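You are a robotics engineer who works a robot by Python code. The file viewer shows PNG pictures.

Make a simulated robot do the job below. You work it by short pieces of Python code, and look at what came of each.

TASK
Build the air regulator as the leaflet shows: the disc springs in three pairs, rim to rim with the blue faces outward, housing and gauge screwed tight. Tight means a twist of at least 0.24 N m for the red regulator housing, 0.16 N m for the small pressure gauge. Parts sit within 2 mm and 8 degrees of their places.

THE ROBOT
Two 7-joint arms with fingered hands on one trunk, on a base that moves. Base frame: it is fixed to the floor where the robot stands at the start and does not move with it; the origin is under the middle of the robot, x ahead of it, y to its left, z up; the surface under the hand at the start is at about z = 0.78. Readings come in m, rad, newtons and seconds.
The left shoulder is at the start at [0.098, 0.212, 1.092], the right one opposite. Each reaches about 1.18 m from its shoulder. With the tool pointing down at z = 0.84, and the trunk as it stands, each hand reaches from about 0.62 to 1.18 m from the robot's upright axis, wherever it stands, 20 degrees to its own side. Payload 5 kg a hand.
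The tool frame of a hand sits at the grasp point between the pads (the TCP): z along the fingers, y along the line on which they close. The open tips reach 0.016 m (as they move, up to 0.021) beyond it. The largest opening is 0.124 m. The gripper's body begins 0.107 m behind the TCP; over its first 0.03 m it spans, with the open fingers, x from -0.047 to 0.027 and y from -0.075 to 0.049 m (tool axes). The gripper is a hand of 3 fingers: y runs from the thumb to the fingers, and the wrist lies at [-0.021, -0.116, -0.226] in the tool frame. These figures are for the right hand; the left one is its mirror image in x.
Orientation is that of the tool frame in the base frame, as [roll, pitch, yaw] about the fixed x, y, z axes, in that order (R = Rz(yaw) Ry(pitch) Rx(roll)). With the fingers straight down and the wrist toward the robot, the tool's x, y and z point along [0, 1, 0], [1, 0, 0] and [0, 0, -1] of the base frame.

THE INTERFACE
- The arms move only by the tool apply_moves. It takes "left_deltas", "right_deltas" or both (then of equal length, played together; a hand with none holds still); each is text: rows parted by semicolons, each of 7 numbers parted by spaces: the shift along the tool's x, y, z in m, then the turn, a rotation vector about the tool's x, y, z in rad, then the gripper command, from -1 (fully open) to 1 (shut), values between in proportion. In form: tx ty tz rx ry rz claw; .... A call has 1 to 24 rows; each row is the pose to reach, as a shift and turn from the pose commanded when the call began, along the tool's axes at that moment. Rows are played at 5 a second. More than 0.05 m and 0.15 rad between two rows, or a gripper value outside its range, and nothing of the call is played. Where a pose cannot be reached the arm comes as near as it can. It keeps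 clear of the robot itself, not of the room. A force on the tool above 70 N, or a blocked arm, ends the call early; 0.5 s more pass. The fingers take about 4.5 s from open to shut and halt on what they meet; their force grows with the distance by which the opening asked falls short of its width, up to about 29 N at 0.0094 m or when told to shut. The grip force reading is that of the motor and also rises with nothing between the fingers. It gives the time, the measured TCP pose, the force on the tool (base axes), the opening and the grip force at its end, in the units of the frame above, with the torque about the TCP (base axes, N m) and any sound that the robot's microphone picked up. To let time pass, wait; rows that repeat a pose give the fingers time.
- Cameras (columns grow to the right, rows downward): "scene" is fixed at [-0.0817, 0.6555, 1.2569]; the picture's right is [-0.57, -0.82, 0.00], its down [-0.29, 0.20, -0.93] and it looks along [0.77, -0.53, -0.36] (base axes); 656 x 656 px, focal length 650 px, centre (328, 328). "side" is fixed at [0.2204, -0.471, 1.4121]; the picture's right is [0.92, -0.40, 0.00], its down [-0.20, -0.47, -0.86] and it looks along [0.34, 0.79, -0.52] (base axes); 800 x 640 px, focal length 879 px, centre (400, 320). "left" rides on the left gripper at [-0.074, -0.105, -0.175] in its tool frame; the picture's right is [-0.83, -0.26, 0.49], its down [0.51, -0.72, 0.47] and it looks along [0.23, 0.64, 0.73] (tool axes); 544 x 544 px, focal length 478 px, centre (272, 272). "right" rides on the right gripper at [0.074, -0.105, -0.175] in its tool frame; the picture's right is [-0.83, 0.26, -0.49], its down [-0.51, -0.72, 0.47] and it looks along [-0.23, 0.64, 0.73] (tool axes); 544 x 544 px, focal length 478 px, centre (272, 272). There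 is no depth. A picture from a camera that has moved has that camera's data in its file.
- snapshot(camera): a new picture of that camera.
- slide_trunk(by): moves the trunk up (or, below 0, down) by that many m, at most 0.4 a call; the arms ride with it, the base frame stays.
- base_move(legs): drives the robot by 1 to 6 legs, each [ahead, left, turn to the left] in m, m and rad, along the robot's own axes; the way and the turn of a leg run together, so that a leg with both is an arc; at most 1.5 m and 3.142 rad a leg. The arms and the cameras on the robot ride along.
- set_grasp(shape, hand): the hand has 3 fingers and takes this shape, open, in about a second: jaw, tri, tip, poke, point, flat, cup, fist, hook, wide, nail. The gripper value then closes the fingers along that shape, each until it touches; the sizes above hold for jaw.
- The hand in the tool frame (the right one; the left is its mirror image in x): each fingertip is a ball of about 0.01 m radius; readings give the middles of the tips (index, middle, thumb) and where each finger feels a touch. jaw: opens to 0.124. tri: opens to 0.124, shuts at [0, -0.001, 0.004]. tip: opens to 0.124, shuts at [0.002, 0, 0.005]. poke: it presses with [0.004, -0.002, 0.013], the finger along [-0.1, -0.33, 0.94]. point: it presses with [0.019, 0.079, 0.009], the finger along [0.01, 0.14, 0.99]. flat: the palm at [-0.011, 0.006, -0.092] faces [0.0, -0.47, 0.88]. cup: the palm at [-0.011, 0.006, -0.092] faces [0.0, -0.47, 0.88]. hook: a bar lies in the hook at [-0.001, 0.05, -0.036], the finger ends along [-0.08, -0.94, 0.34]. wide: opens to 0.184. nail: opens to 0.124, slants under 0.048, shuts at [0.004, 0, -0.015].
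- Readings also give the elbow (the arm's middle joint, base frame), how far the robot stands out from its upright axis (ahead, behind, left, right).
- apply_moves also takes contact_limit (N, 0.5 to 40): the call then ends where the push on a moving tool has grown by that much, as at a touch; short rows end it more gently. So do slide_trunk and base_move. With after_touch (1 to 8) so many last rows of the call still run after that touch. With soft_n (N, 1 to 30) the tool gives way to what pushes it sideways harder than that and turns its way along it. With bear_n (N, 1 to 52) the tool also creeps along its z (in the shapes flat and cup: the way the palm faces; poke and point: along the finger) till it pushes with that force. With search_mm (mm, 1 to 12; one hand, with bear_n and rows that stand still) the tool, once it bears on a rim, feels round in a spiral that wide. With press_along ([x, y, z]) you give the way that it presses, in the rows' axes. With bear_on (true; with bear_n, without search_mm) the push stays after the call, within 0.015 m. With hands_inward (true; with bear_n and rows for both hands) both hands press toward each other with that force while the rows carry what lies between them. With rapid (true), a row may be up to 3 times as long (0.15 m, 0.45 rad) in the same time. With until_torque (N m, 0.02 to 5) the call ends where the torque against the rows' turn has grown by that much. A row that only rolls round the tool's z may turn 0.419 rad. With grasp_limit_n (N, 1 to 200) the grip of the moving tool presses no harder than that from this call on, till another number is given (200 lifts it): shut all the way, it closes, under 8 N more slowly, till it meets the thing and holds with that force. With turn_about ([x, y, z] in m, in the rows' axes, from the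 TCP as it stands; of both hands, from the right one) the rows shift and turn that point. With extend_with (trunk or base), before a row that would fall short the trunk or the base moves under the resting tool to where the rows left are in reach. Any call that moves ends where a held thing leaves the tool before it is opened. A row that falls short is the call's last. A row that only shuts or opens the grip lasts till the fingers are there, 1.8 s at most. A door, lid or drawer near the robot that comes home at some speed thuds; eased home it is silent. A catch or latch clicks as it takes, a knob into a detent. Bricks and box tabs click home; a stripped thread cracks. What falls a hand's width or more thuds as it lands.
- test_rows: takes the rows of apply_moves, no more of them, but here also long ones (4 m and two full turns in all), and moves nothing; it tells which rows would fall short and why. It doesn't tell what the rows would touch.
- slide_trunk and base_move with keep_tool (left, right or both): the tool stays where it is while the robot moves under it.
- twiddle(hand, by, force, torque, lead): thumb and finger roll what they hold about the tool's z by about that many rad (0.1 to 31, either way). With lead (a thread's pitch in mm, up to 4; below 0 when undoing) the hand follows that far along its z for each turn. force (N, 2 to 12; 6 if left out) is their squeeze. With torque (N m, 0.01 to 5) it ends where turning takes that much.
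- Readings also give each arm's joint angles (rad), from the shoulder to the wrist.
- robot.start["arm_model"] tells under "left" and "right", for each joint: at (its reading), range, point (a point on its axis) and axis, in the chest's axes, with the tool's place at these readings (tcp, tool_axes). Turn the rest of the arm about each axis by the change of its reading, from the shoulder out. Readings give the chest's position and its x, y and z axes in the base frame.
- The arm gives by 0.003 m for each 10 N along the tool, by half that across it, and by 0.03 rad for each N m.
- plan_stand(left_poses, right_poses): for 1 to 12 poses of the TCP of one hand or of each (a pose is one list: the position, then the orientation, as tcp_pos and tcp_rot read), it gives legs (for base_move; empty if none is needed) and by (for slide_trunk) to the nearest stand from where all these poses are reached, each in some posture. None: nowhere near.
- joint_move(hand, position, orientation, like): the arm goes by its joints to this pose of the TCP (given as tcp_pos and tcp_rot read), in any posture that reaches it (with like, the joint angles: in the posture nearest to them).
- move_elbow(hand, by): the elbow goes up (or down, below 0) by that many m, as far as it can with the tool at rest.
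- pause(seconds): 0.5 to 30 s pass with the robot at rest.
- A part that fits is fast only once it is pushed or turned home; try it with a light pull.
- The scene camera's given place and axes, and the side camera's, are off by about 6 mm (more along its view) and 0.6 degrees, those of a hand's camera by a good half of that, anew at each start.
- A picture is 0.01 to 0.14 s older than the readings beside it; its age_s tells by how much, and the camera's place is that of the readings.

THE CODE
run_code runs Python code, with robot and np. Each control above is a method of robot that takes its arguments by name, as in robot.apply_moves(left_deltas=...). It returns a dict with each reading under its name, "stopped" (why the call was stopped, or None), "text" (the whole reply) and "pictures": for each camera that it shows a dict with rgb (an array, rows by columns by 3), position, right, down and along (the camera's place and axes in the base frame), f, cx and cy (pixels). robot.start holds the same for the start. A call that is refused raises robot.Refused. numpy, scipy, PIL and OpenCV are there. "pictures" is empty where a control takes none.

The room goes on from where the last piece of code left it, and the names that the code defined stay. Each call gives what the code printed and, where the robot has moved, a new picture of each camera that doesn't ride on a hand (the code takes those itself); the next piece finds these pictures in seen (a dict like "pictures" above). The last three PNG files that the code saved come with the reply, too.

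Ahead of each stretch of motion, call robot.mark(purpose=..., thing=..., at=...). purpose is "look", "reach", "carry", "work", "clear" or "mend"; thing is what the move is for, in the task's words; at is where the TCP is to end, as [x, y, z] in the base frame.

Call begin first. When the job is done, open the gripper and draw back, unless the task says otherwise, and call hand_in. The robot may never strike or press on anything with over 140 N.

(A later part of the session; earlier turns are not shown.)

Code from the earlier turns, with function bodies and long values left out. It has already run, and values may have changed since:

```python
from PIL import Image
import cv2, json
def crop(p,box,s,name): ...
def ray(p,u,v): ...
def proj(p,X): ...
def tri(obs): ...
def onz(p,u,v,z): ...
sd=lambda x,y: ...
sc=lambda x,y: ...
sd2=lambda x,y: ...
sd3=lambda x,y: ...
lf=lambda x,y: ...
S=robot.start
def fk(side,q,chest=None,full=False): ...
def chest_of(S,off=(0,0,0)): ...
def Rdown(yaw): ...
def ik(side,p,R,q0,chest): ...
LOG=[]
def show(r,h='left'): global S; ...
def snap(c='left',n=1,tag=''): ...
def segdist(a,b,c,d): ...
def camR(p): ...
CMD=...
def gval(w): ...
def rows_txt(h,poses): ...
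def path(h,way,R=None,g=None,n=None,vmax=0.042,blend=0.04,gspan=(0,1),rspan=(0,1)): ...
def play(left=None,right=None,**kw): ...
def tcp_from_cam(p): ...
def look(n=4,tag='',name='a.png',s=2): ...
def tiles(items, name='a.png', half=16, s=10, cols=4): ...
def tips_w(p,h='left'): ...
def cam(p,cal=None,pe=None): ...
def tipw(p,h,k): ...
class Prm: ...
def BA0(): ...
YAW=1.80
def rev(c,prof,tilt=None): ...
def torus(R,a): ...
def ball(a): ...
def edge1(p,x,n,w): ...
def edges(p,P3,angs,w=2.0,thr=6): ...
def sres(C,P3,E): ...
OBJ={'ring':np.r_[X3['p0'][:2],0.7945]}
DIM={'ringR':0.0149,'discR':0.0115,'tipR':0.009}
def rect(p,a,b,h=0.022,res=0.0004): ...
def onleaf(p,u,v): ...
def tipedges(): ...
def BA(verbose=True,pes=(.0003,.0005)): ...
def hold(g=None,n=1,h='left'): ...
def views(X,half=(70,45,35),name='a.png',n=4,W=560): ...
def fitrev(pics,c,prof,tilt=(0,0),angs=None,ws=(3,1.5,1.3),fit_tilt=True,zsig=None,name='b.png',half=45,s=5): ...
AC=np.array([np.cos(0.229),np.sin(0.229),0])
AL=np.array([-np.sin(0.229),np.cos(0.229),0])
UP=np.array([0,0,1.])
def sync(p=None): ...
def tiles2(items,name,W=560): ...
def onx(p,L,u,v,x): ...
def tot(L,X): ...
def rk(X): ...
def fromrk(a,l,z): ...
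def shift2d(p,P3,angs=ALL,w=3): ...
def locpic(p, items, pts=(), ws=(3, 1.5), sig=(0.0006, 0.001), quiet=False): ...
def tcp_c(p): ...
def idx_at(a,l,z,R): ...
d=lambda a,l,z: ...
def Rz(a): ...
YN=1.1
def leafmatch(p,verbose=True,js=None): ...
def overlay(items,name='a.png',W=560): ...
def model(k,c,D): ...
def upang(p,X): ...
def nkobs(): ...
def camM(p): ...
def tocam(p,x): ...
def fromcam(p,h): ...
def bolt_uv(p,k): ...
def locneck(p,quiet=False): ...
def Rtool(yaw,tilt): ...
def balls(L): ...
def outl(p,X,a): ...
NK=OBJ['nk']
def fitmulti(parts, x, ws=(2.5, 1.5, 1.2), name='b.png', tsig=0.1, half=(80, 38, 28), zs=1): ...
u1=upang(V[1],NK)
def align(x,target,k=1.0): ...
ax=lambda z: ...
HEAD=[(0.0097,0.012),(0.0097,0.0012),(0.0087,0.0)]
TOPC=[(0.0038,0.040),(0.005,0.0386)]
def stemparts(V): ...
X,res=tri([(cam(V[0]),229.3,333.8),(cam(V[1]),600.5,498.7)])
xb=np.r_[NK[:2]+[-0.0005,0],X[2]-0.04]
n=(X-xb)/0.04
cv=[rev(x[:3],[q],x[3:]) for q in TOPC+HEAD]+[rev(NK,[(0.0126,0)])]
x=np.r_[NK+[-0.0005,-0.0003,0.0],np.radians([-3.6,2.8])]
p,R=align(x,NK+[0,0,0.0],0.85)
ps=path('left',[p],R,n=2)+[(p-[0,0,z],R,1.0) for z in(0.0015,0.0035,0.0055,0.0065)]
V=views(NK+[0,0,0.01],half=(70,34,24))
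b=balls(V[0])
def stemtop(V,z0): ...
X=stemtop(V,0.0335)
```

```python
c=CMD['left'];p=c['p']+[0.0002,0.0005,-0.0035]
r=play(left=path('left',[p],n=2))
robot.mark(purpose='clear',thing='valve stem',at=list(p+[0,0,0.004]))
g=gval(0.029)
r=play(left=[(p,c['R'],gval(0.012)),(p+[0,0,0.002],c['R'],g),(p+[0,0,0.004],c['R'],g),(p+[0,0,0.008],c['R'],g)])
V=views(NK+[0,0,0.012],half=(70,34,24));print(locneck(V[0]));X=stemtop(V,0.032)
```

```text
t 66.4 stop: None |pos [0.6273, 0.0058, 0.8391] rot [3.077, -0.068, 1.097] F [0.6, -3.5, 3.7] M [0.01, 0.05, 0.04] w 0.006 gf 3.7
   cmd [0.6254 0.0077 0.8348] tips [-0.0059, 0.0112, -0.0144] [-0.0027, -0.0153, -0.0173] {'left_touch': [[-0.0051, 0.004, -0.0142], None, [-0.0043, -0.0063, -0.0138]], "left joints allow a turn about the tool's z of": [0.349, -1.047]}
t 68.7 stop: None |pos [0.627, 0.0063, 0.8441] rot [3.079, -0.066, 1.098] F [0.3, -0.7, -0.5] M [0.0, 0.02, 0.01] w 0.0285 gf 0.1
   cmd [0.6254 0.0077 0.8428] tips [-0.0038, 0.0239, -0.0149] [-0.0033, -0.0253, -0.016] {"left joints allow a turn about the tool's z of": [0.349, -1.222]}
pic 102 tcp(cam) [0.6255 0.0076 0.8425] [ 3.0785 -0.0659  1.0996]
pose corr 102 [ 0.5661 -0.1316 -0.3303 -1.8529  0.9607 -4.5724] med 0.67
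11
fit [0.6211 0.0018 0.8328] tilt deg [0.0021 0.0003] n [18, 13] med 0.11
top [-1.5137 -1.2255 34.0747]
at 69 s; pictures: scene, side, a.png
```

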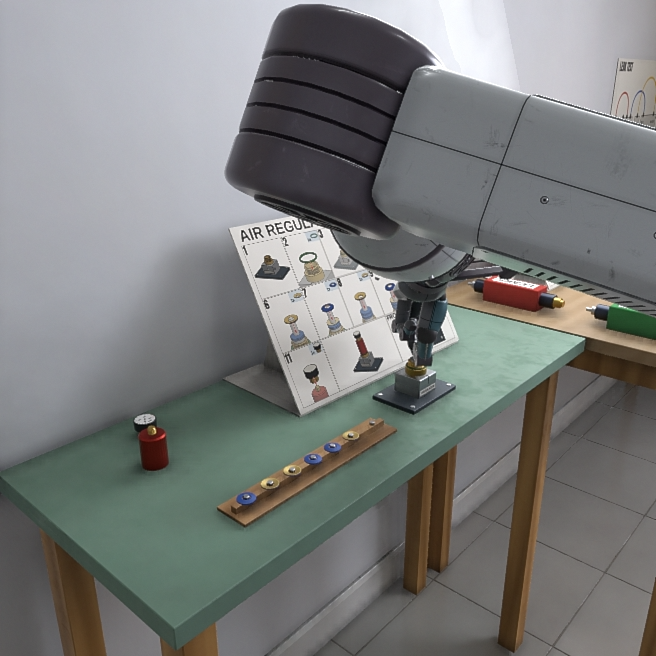

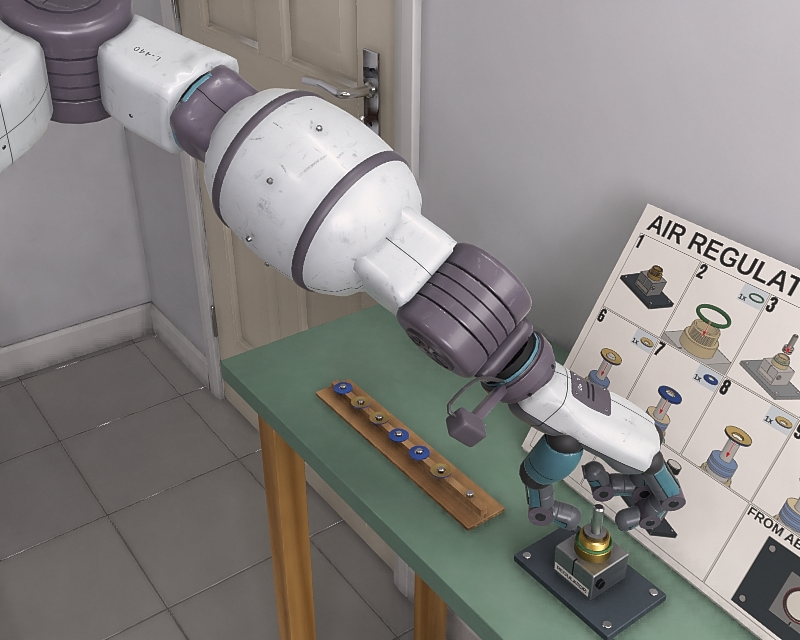

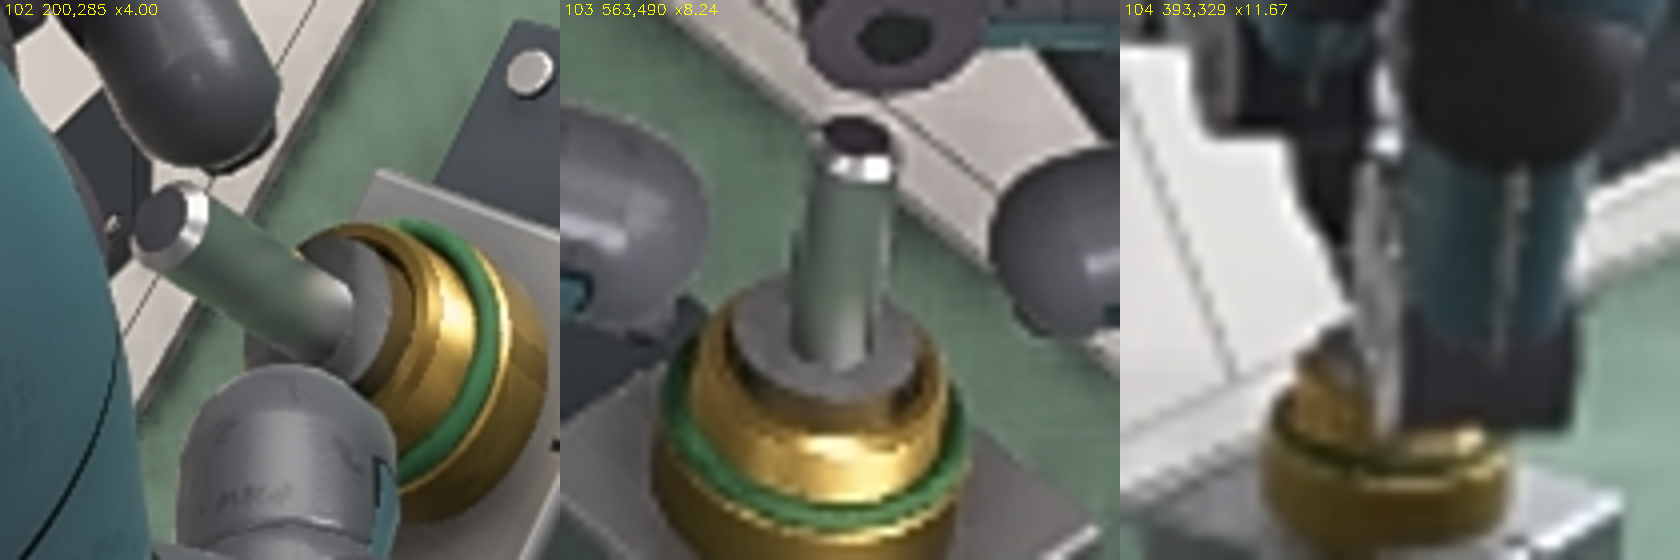

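```python
STEMPIC=V
RD=Rtool(YAW,0.06);GP=np.array([-0.004,-0.0005,-0.0082]);ERRK=np.array([0.0004,-0.0012,0.0003])
def disc_pose(k): return OBJ[k]-RD@GP-ERRK
def goto_disc(k,n=None):
    c=CMD['left'];tgt=disc_pose(k)
    robot.mark(purpose='reach',thing='disc spring',at=list(tgt))
    ps=path('left',[np.r_[c['p'][:2],0.895],tgt+[0,0,0.06],tgt],RD,g=gval(0.027),blend=0.035,rspan=(0.15,0.8),gspan=(0.2,0.4),n=n)
    return play(left=ps)
r=goto_disc('d1',15)
V=views(OBJ['d1']+[0,0,0.003],half=(70,35,26));crop(V[0],(0,0,544,544),2,'b.png')
print([(q-OBJ['d1'])@np.array([AC,AL,UP]).T*1000 for q in balls(V[0])])
cv=[rev(NK-[0,0,0.008],[q]) for q in TOPC+HEAD[:1]]+[rev(NK,[(0.0126,0)])]
overlay([(p,NK+[0,0,.012],hf,cv) for p,hf in zip((STEMPIC[0],V[1],V[2]),(60,30,20))],W=640,name='c.png')
```

```text
t 72.0 stop: None |pos [0.5548, 0.1851, 0.7881] rot [3.086, -0.002, 1.797] F [0.2, 0.5, 0.3] M [0.01, 0.03, 0.0] w 0.0277 gf 0.1
   cmd [0.5539 0.1869 0.787 ] tips [-0.0041, 0.0235, -0.0149] [-0.0033, -0.0253, -0.016] {"left joints allow a turn about the tool's z of": [0.873, -1.745]}
pic 105 tcp(cam) [0.5557 0.1867 0.7877] [ 3.0859 -0.0033  1.7988]
[array([25.2093,  0.4702,  8.3356]), array([-23.5754,   1.3239,   6.7185])]
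at 72 s; pictures: scene, side, a.png, b.png, c.png
```

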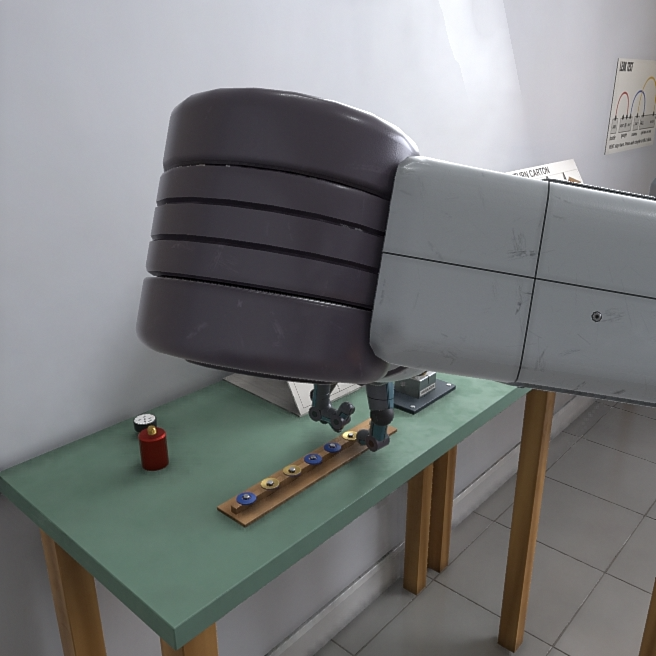

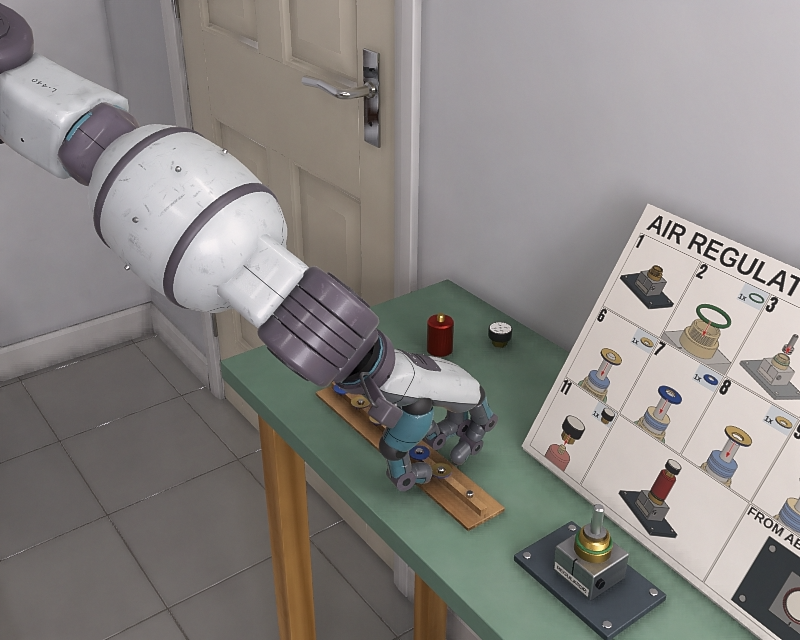

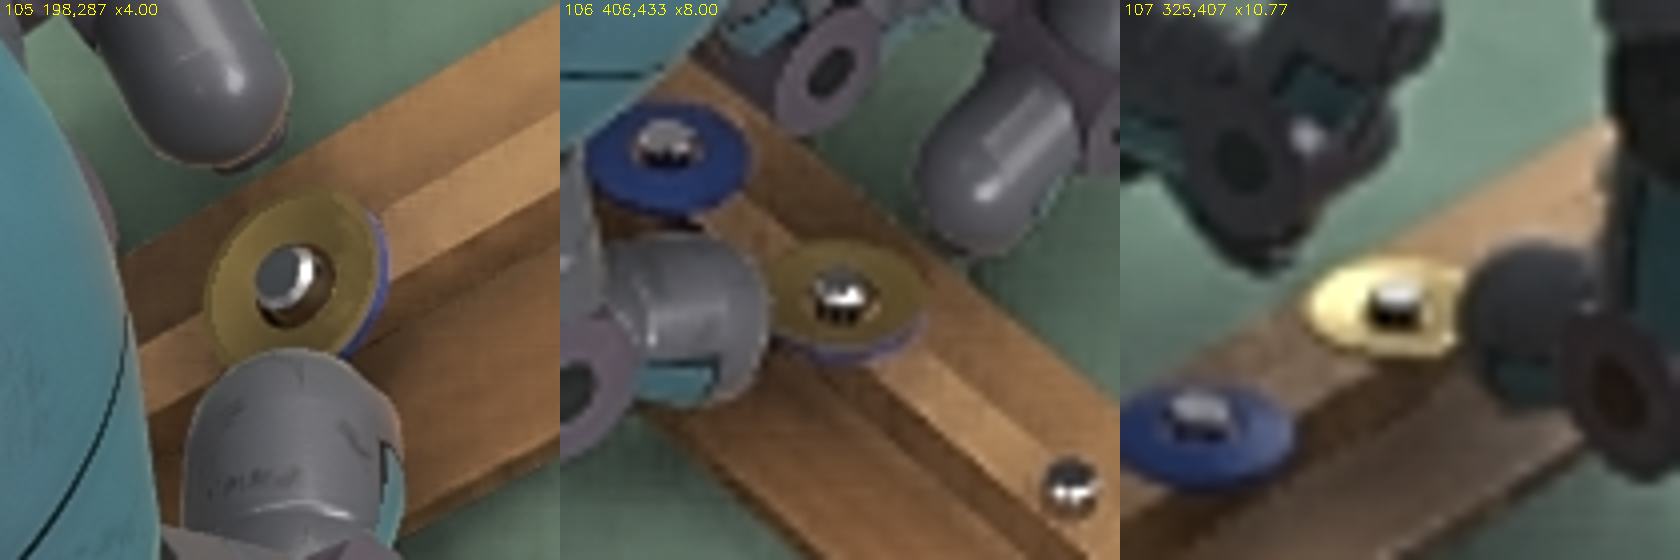

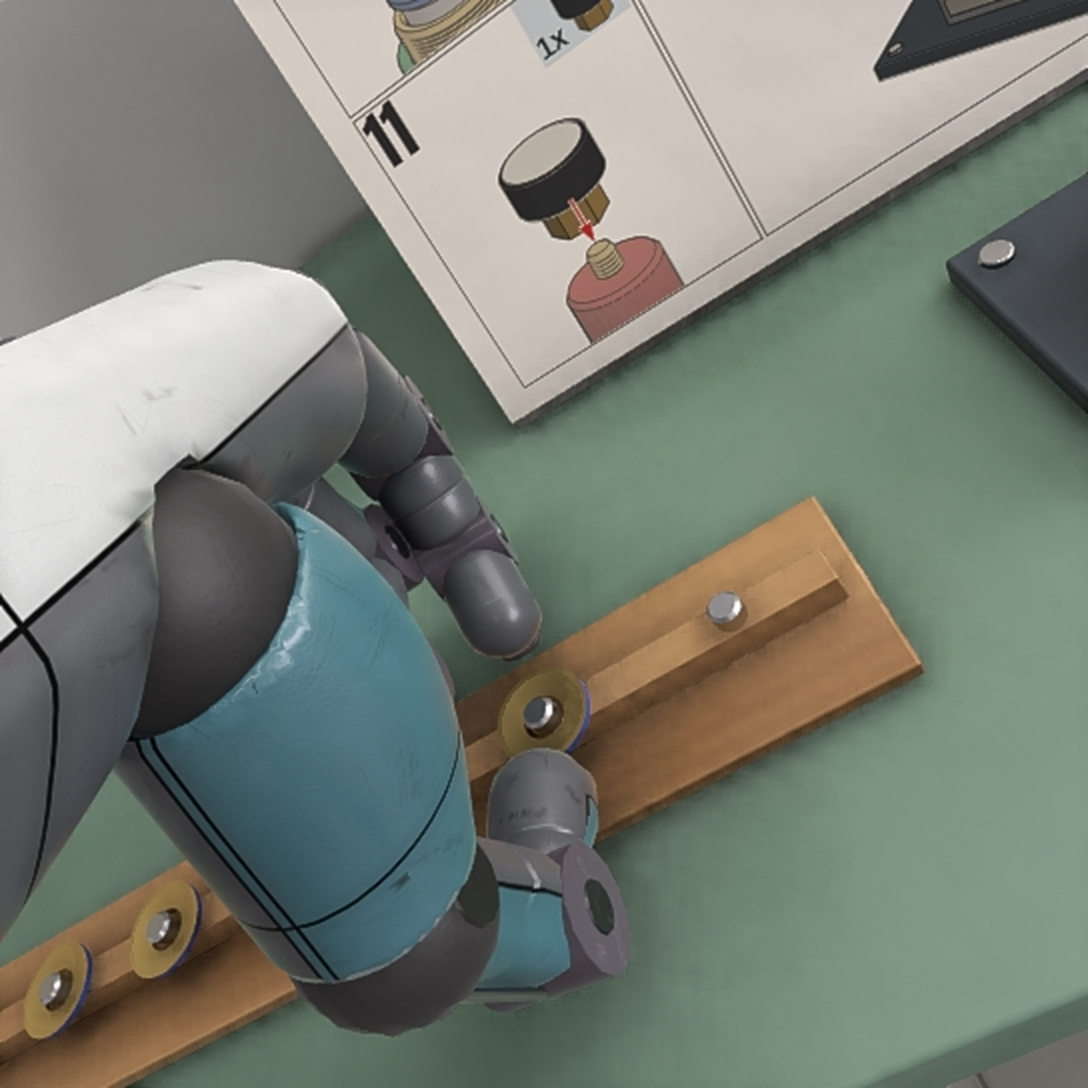

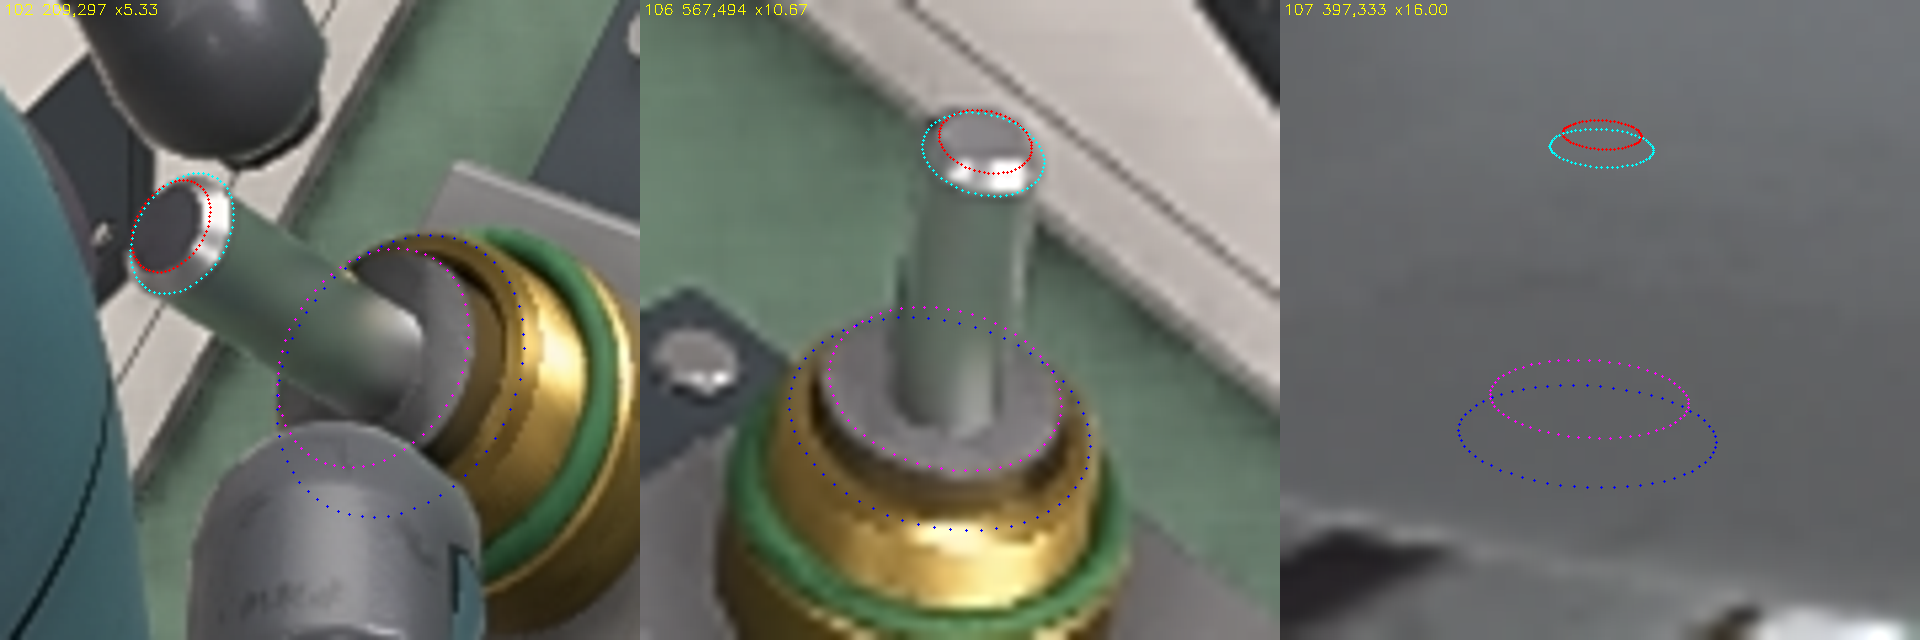

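```python
print(S['left_elbow'],S['left_joint angles'])
RKM=np.array([AC,AL,UP]).T
def locrack(V,k):
    L=V[0];locpic(L,[(model(k,OBJ[k],DIM),range(-200,50,8))],ws=(3.5,2,1.3),sig=(.0008,.0012))
    t,Rt=tcp_c(L);g=Rt.T@(OBJ[k]-t);print('disc in tool',g*1000,'err',(t-CMD['left']['p'])*1000);return g
g=locrack(V,'d1')
print([(q-OBJ['d1'])@RKM*1000 for q in balls(V[0])])
b=balls(V[0]);overlay([(p,OBJ['d1'],hf,[model('d1',OBJ['d1'],DIM),outl(p,b[0],.0092),outl(p,b[1],.0108)]) for p,hf in zip(V,(70,35,26))])
```

```text
[0.1836, 0.5056, 1.1784] [-0.546, 2.129, 0.885, 2.105, 0.805, -1.063, 1.599]
pose corr 105 [-0.4411  0.1291  0.5476  0.2507 -0.0207  0.1099] med 0.41
disc in tool [-4.9014 -1.7706 -7.39  ] err [ 1.3531 -0.0278  1.1931]
[array([24.813 ,  0.7476,  8.9106]), array([-23.9716,   1.5964,   7.2899])]
at 72 s; pictures: a.png
```

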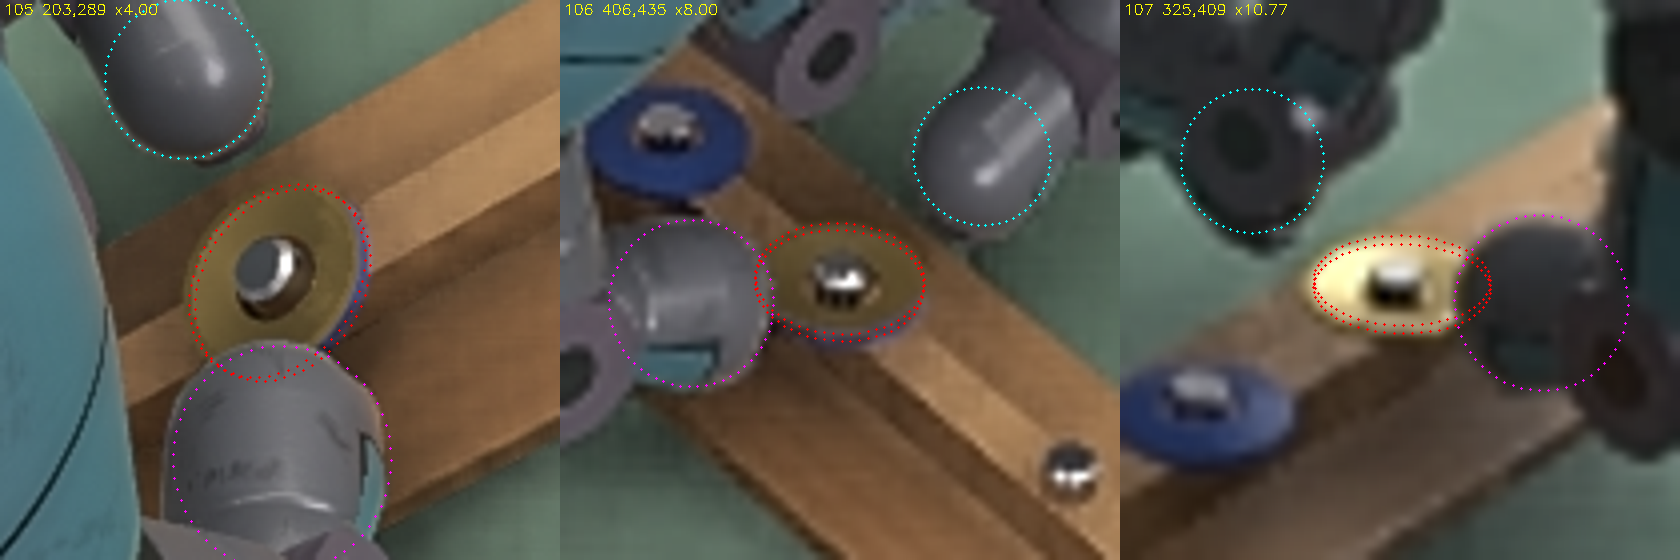

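```python
def pinch_disc(dp,k,F=2):
    c=CMD['left'];p=c['p']+dp
    r=play(left=[(p,c['R'],c['g']),(p,c['R'],1.0)],grasp_limit_n=F)
    both=lambda r:bool(r.get('left_touch')) and r['left_touch'][0] is not None and r['left_touch'][2] is not None
    if not both(r): r=play(left=hold(1.0,2))
    return r,both(r)
r,ok=pinch_disc(d(0,-0.3,-1.0),'d1')
Vp=views(OBJ['d1']+[0,0,0.003],half=(60,30,22),name='b.png')
if ok:
    robot.mark(purpose='carry',thing='disc spring',at=[0.625,0.007,0.85])
    r=play(left=path('left',[CMD['left']['p']+[0,0,0.007]],n=5))
    V=views(OBJ['d1']+[0,0,0.008],half=(60,30,22))
```

```text
t 73.5 stop: None |pos [0.5548, 0.185, 0.7879] rot [3.084, -0.002, 1.797] F [0.0, 0.1, 1.2] M [-0.01, 0.04, -0.03] w 0.015 gf 2.6
   cmd [0.5539 0.1867 0.786 ] tips [-0.0046, 0.0153, -0.0153] [-0.0028, -0.0212, -0.0172] {'left_touch': [[-0.0045, 0.0095, -0.0082], None, [-0.0043, -0.0138, -0.01]], "left joints allow a turn about the tool's z of": [0.873, -1.745]}
pic 108 tcp(cam) [0.5555 0.1867 0.7875] [ 3.0848 -0.003   1.7988]
t 75.0 stop: None |pos [0.5551, 0.1856, 0.7946] rot [3.084, -0.002, 1.797] F [-0.3, -0.7, -0.6] M [-0.02, 0.02, 0.02] w 0.0127 gf 2.2
   cmd [0.5539 0.1867 0.793 ] tips [-0.0047, 0.0145, -0.014] [-0.0035, -0.02, -0.0174] {'left_touch': [[-0.0032, 0.0073, -0.0062], None, [-0.0039, -0.0136, -0.0075]], "left joints allow a turn about the tool's z of": [0.873, -1.745]}
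pic 111 tcp(cam) [0.5551 0.1864 0.7939] [ 3.0856 -0.0018  1.7982]
at 75 s; pictures: scene, side, b.png, a.png
```

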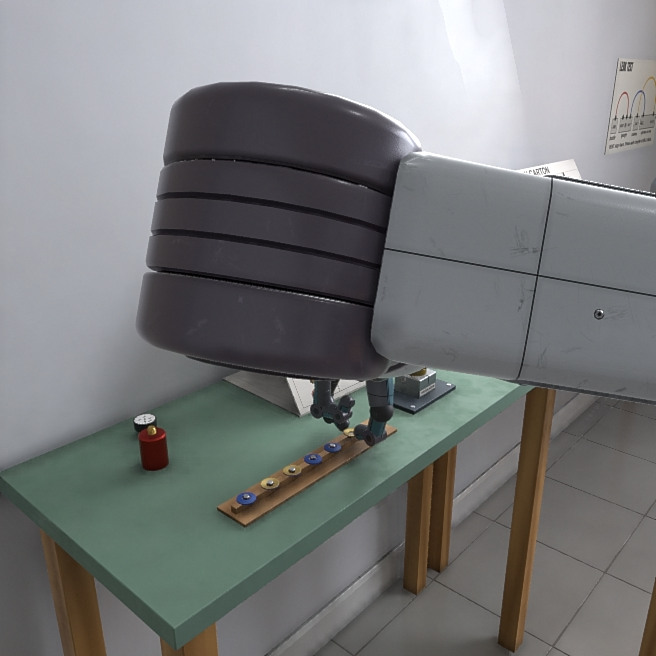

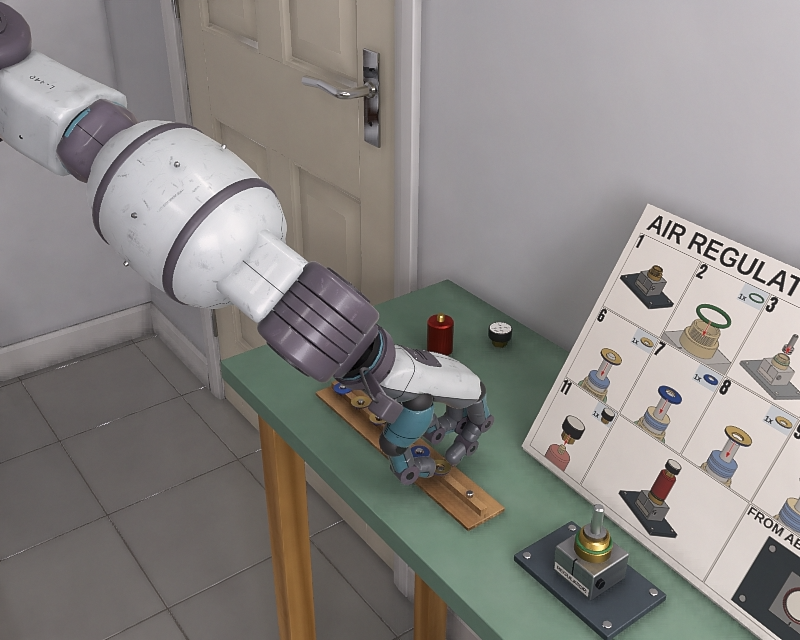

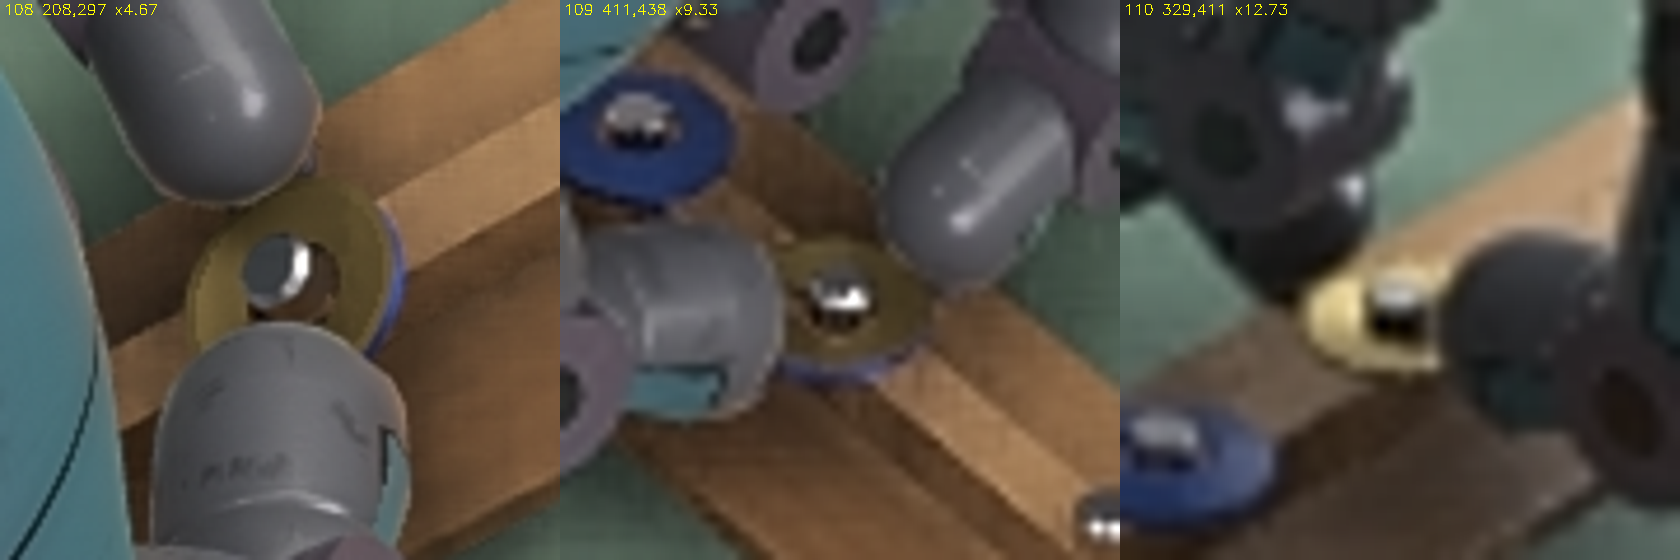

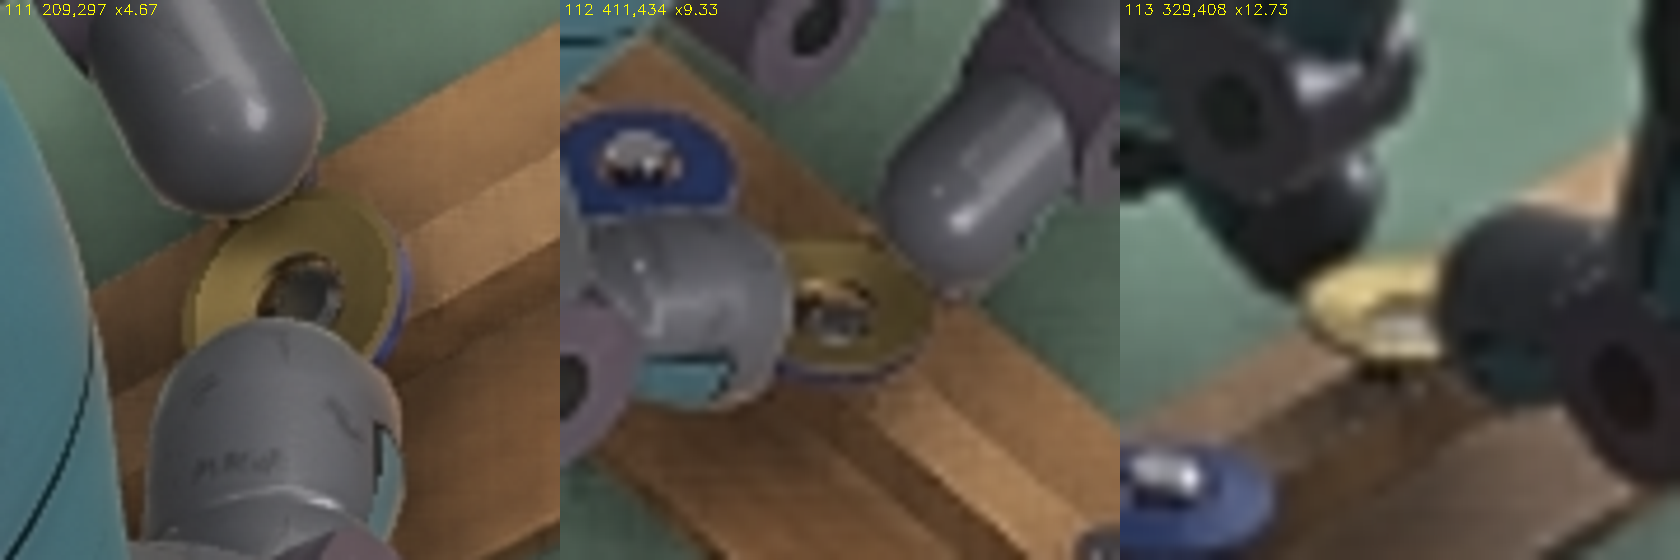

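```python
Vp=V
r=play(left=path('left',[CMD['left']['p']+[0,0,0.008]],n=5))
V=views(OBJ['d1']+[0,0,0.015],half=(60,30,22))
def cmp2(A,B,name='b.png'):
    Image.fromarray(np.hstack([cv2.resize(v['rgb'][315:405,225:315],None,fx=8,fy=8,interpolation=cv2.INTER_CUBIC) for v in (A,B)])).save(name)
cmp2(Vp[0],V[0])
```

```text
t 76.1 stop: None |pos [0.5549, 0.1852, 0.8024] rot [3.086, -0.002, 1.798] F [0.1, -0.2, -0.4] M [0.03, 0.02, 0.01] w 0.0127 gf 2.2
   cmd [0.5539 0.1867 0.801 ] tips [-0.0047, 0.0145, -0.014] [-0.0035, -0.02, -0.0174] {'left_touch': [[-0.0035, 0.0079, -0.0064], None, [-0.0044, -0.014, -0.0081]], "left joints allow a turn about the tool's z of": [0.873, -1.745]}
pic 114 tcp(cam) [0.5539 0.1855 0.8008] [ 3.0856 -0.0016  1.7985]
at 76 s; pictures: scene, side, a.png, b.png
```

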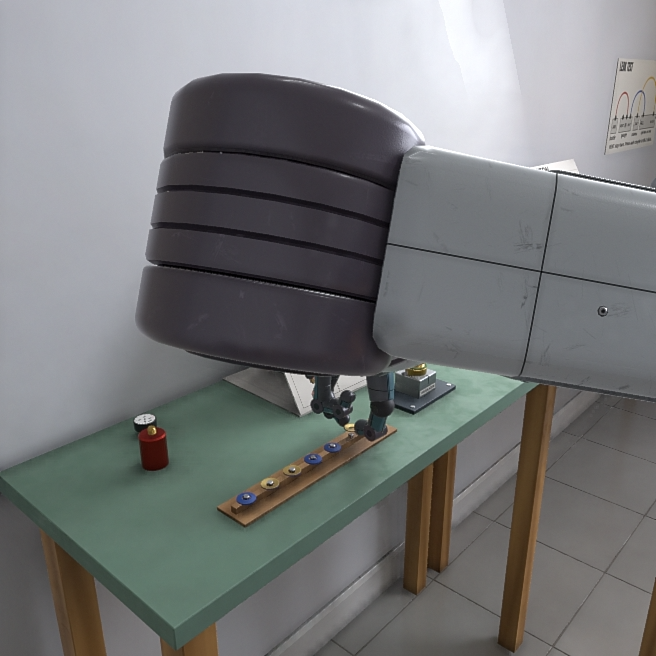

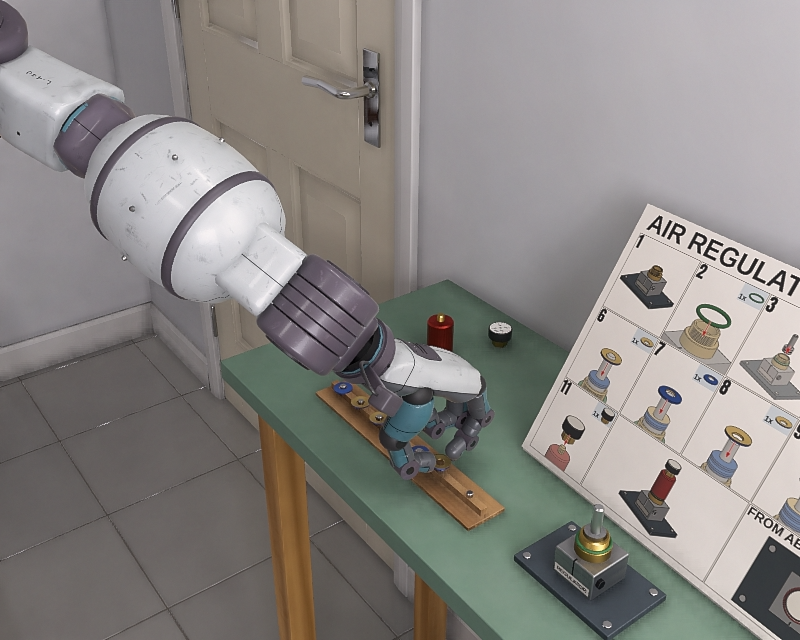

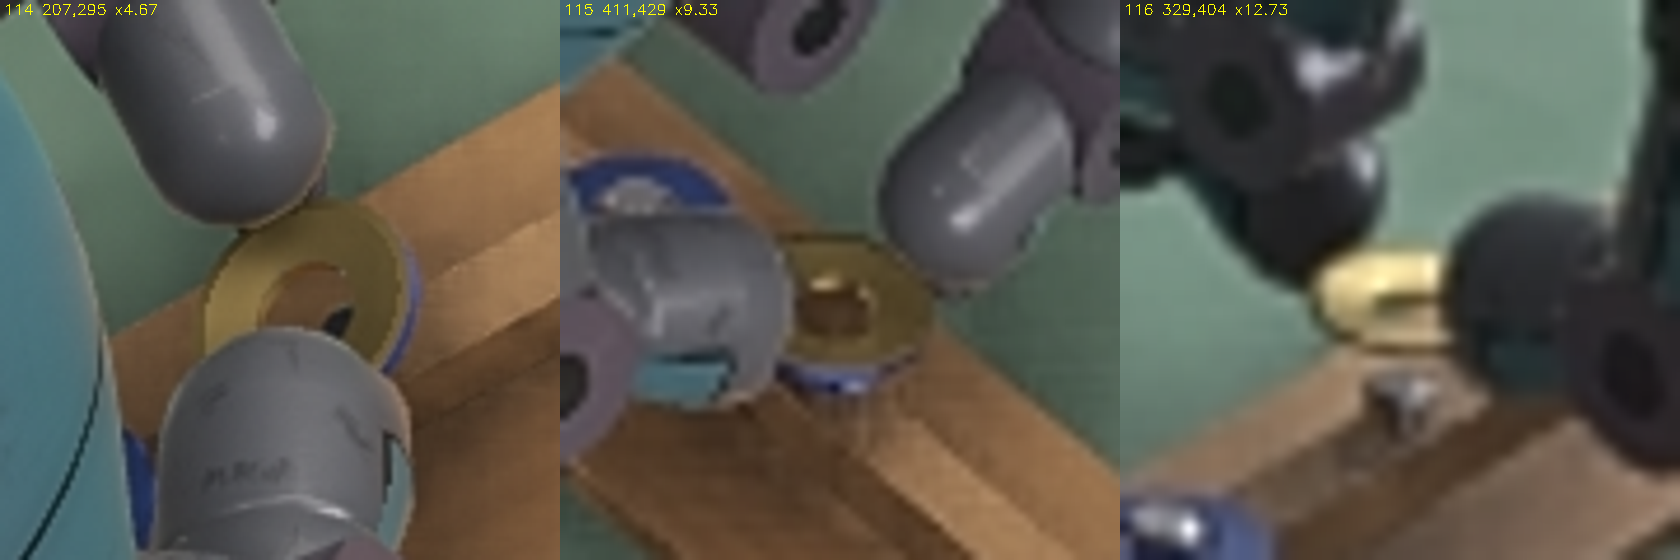

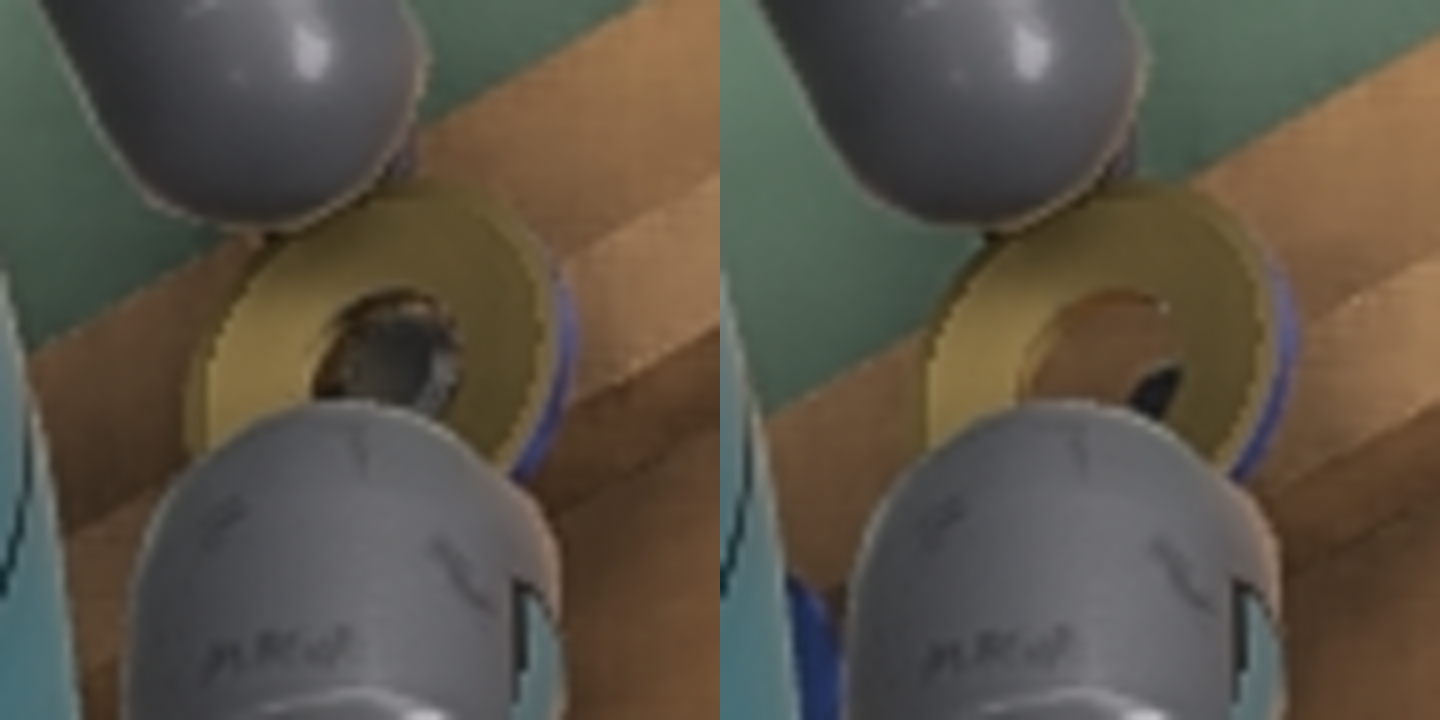

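```python
TOP=NK+[-0.0002,0.0001,0.032];ERRN=np.array([0.0008,-0.0008,0.0])
RN=Rtool(YN,0.06);HPD=np.array([-0.0042,-0.003,-0.0066])
def carry_disc(n=15,hp=HPD,h=0.008):
    c=CMD['left'];tgt=TOP+[0,0,h]-RN@hp-ERRN
    return play(left=path('left',[np.r_[c['p'][:2],0.88],tgt+[-0.004,0.02,0.014],tgt],RN,n=n,blend=0.05,rspan=(0.1,0.95)))
r=carry_disc(16)
V=views(TOP,half=(60,30,22));print(locneck(V[0]));cmp2(Vp[0],V[0])
```

```text
t 79.6 stop: None |pos [0.6271, 0.0046, 0.8732] rot [3.086, -0.004, 1.102] F [-0.6, 0.6, 0.6] M [-0.04, 0.01, -0.04] w 0.0127 gf 1.4
   cmd [0.6265 0.0062 0.8723] tips [-0.0047, 0.0145, -0.014] [-0.0035, -0.02, -0.0174] {'left_touch': [[-0.0028, 0.0079, -0.0061], None, [-0.0043, -0.0135, -0.0075]], "left joints allow a turn about the tool's z of": [1.571, -1.222]}
pic 117 tcp(cam) [0.6286 0.0047 0.8722] [ 3.0842 -0.0009  1.1024]
pose corr 117 [-2.3227  1.2698  0.3896  0.5349 -0.0979 -2.8198] med 0.89
9
at 80 s; pictures: scene, side, a.png, b.png
```

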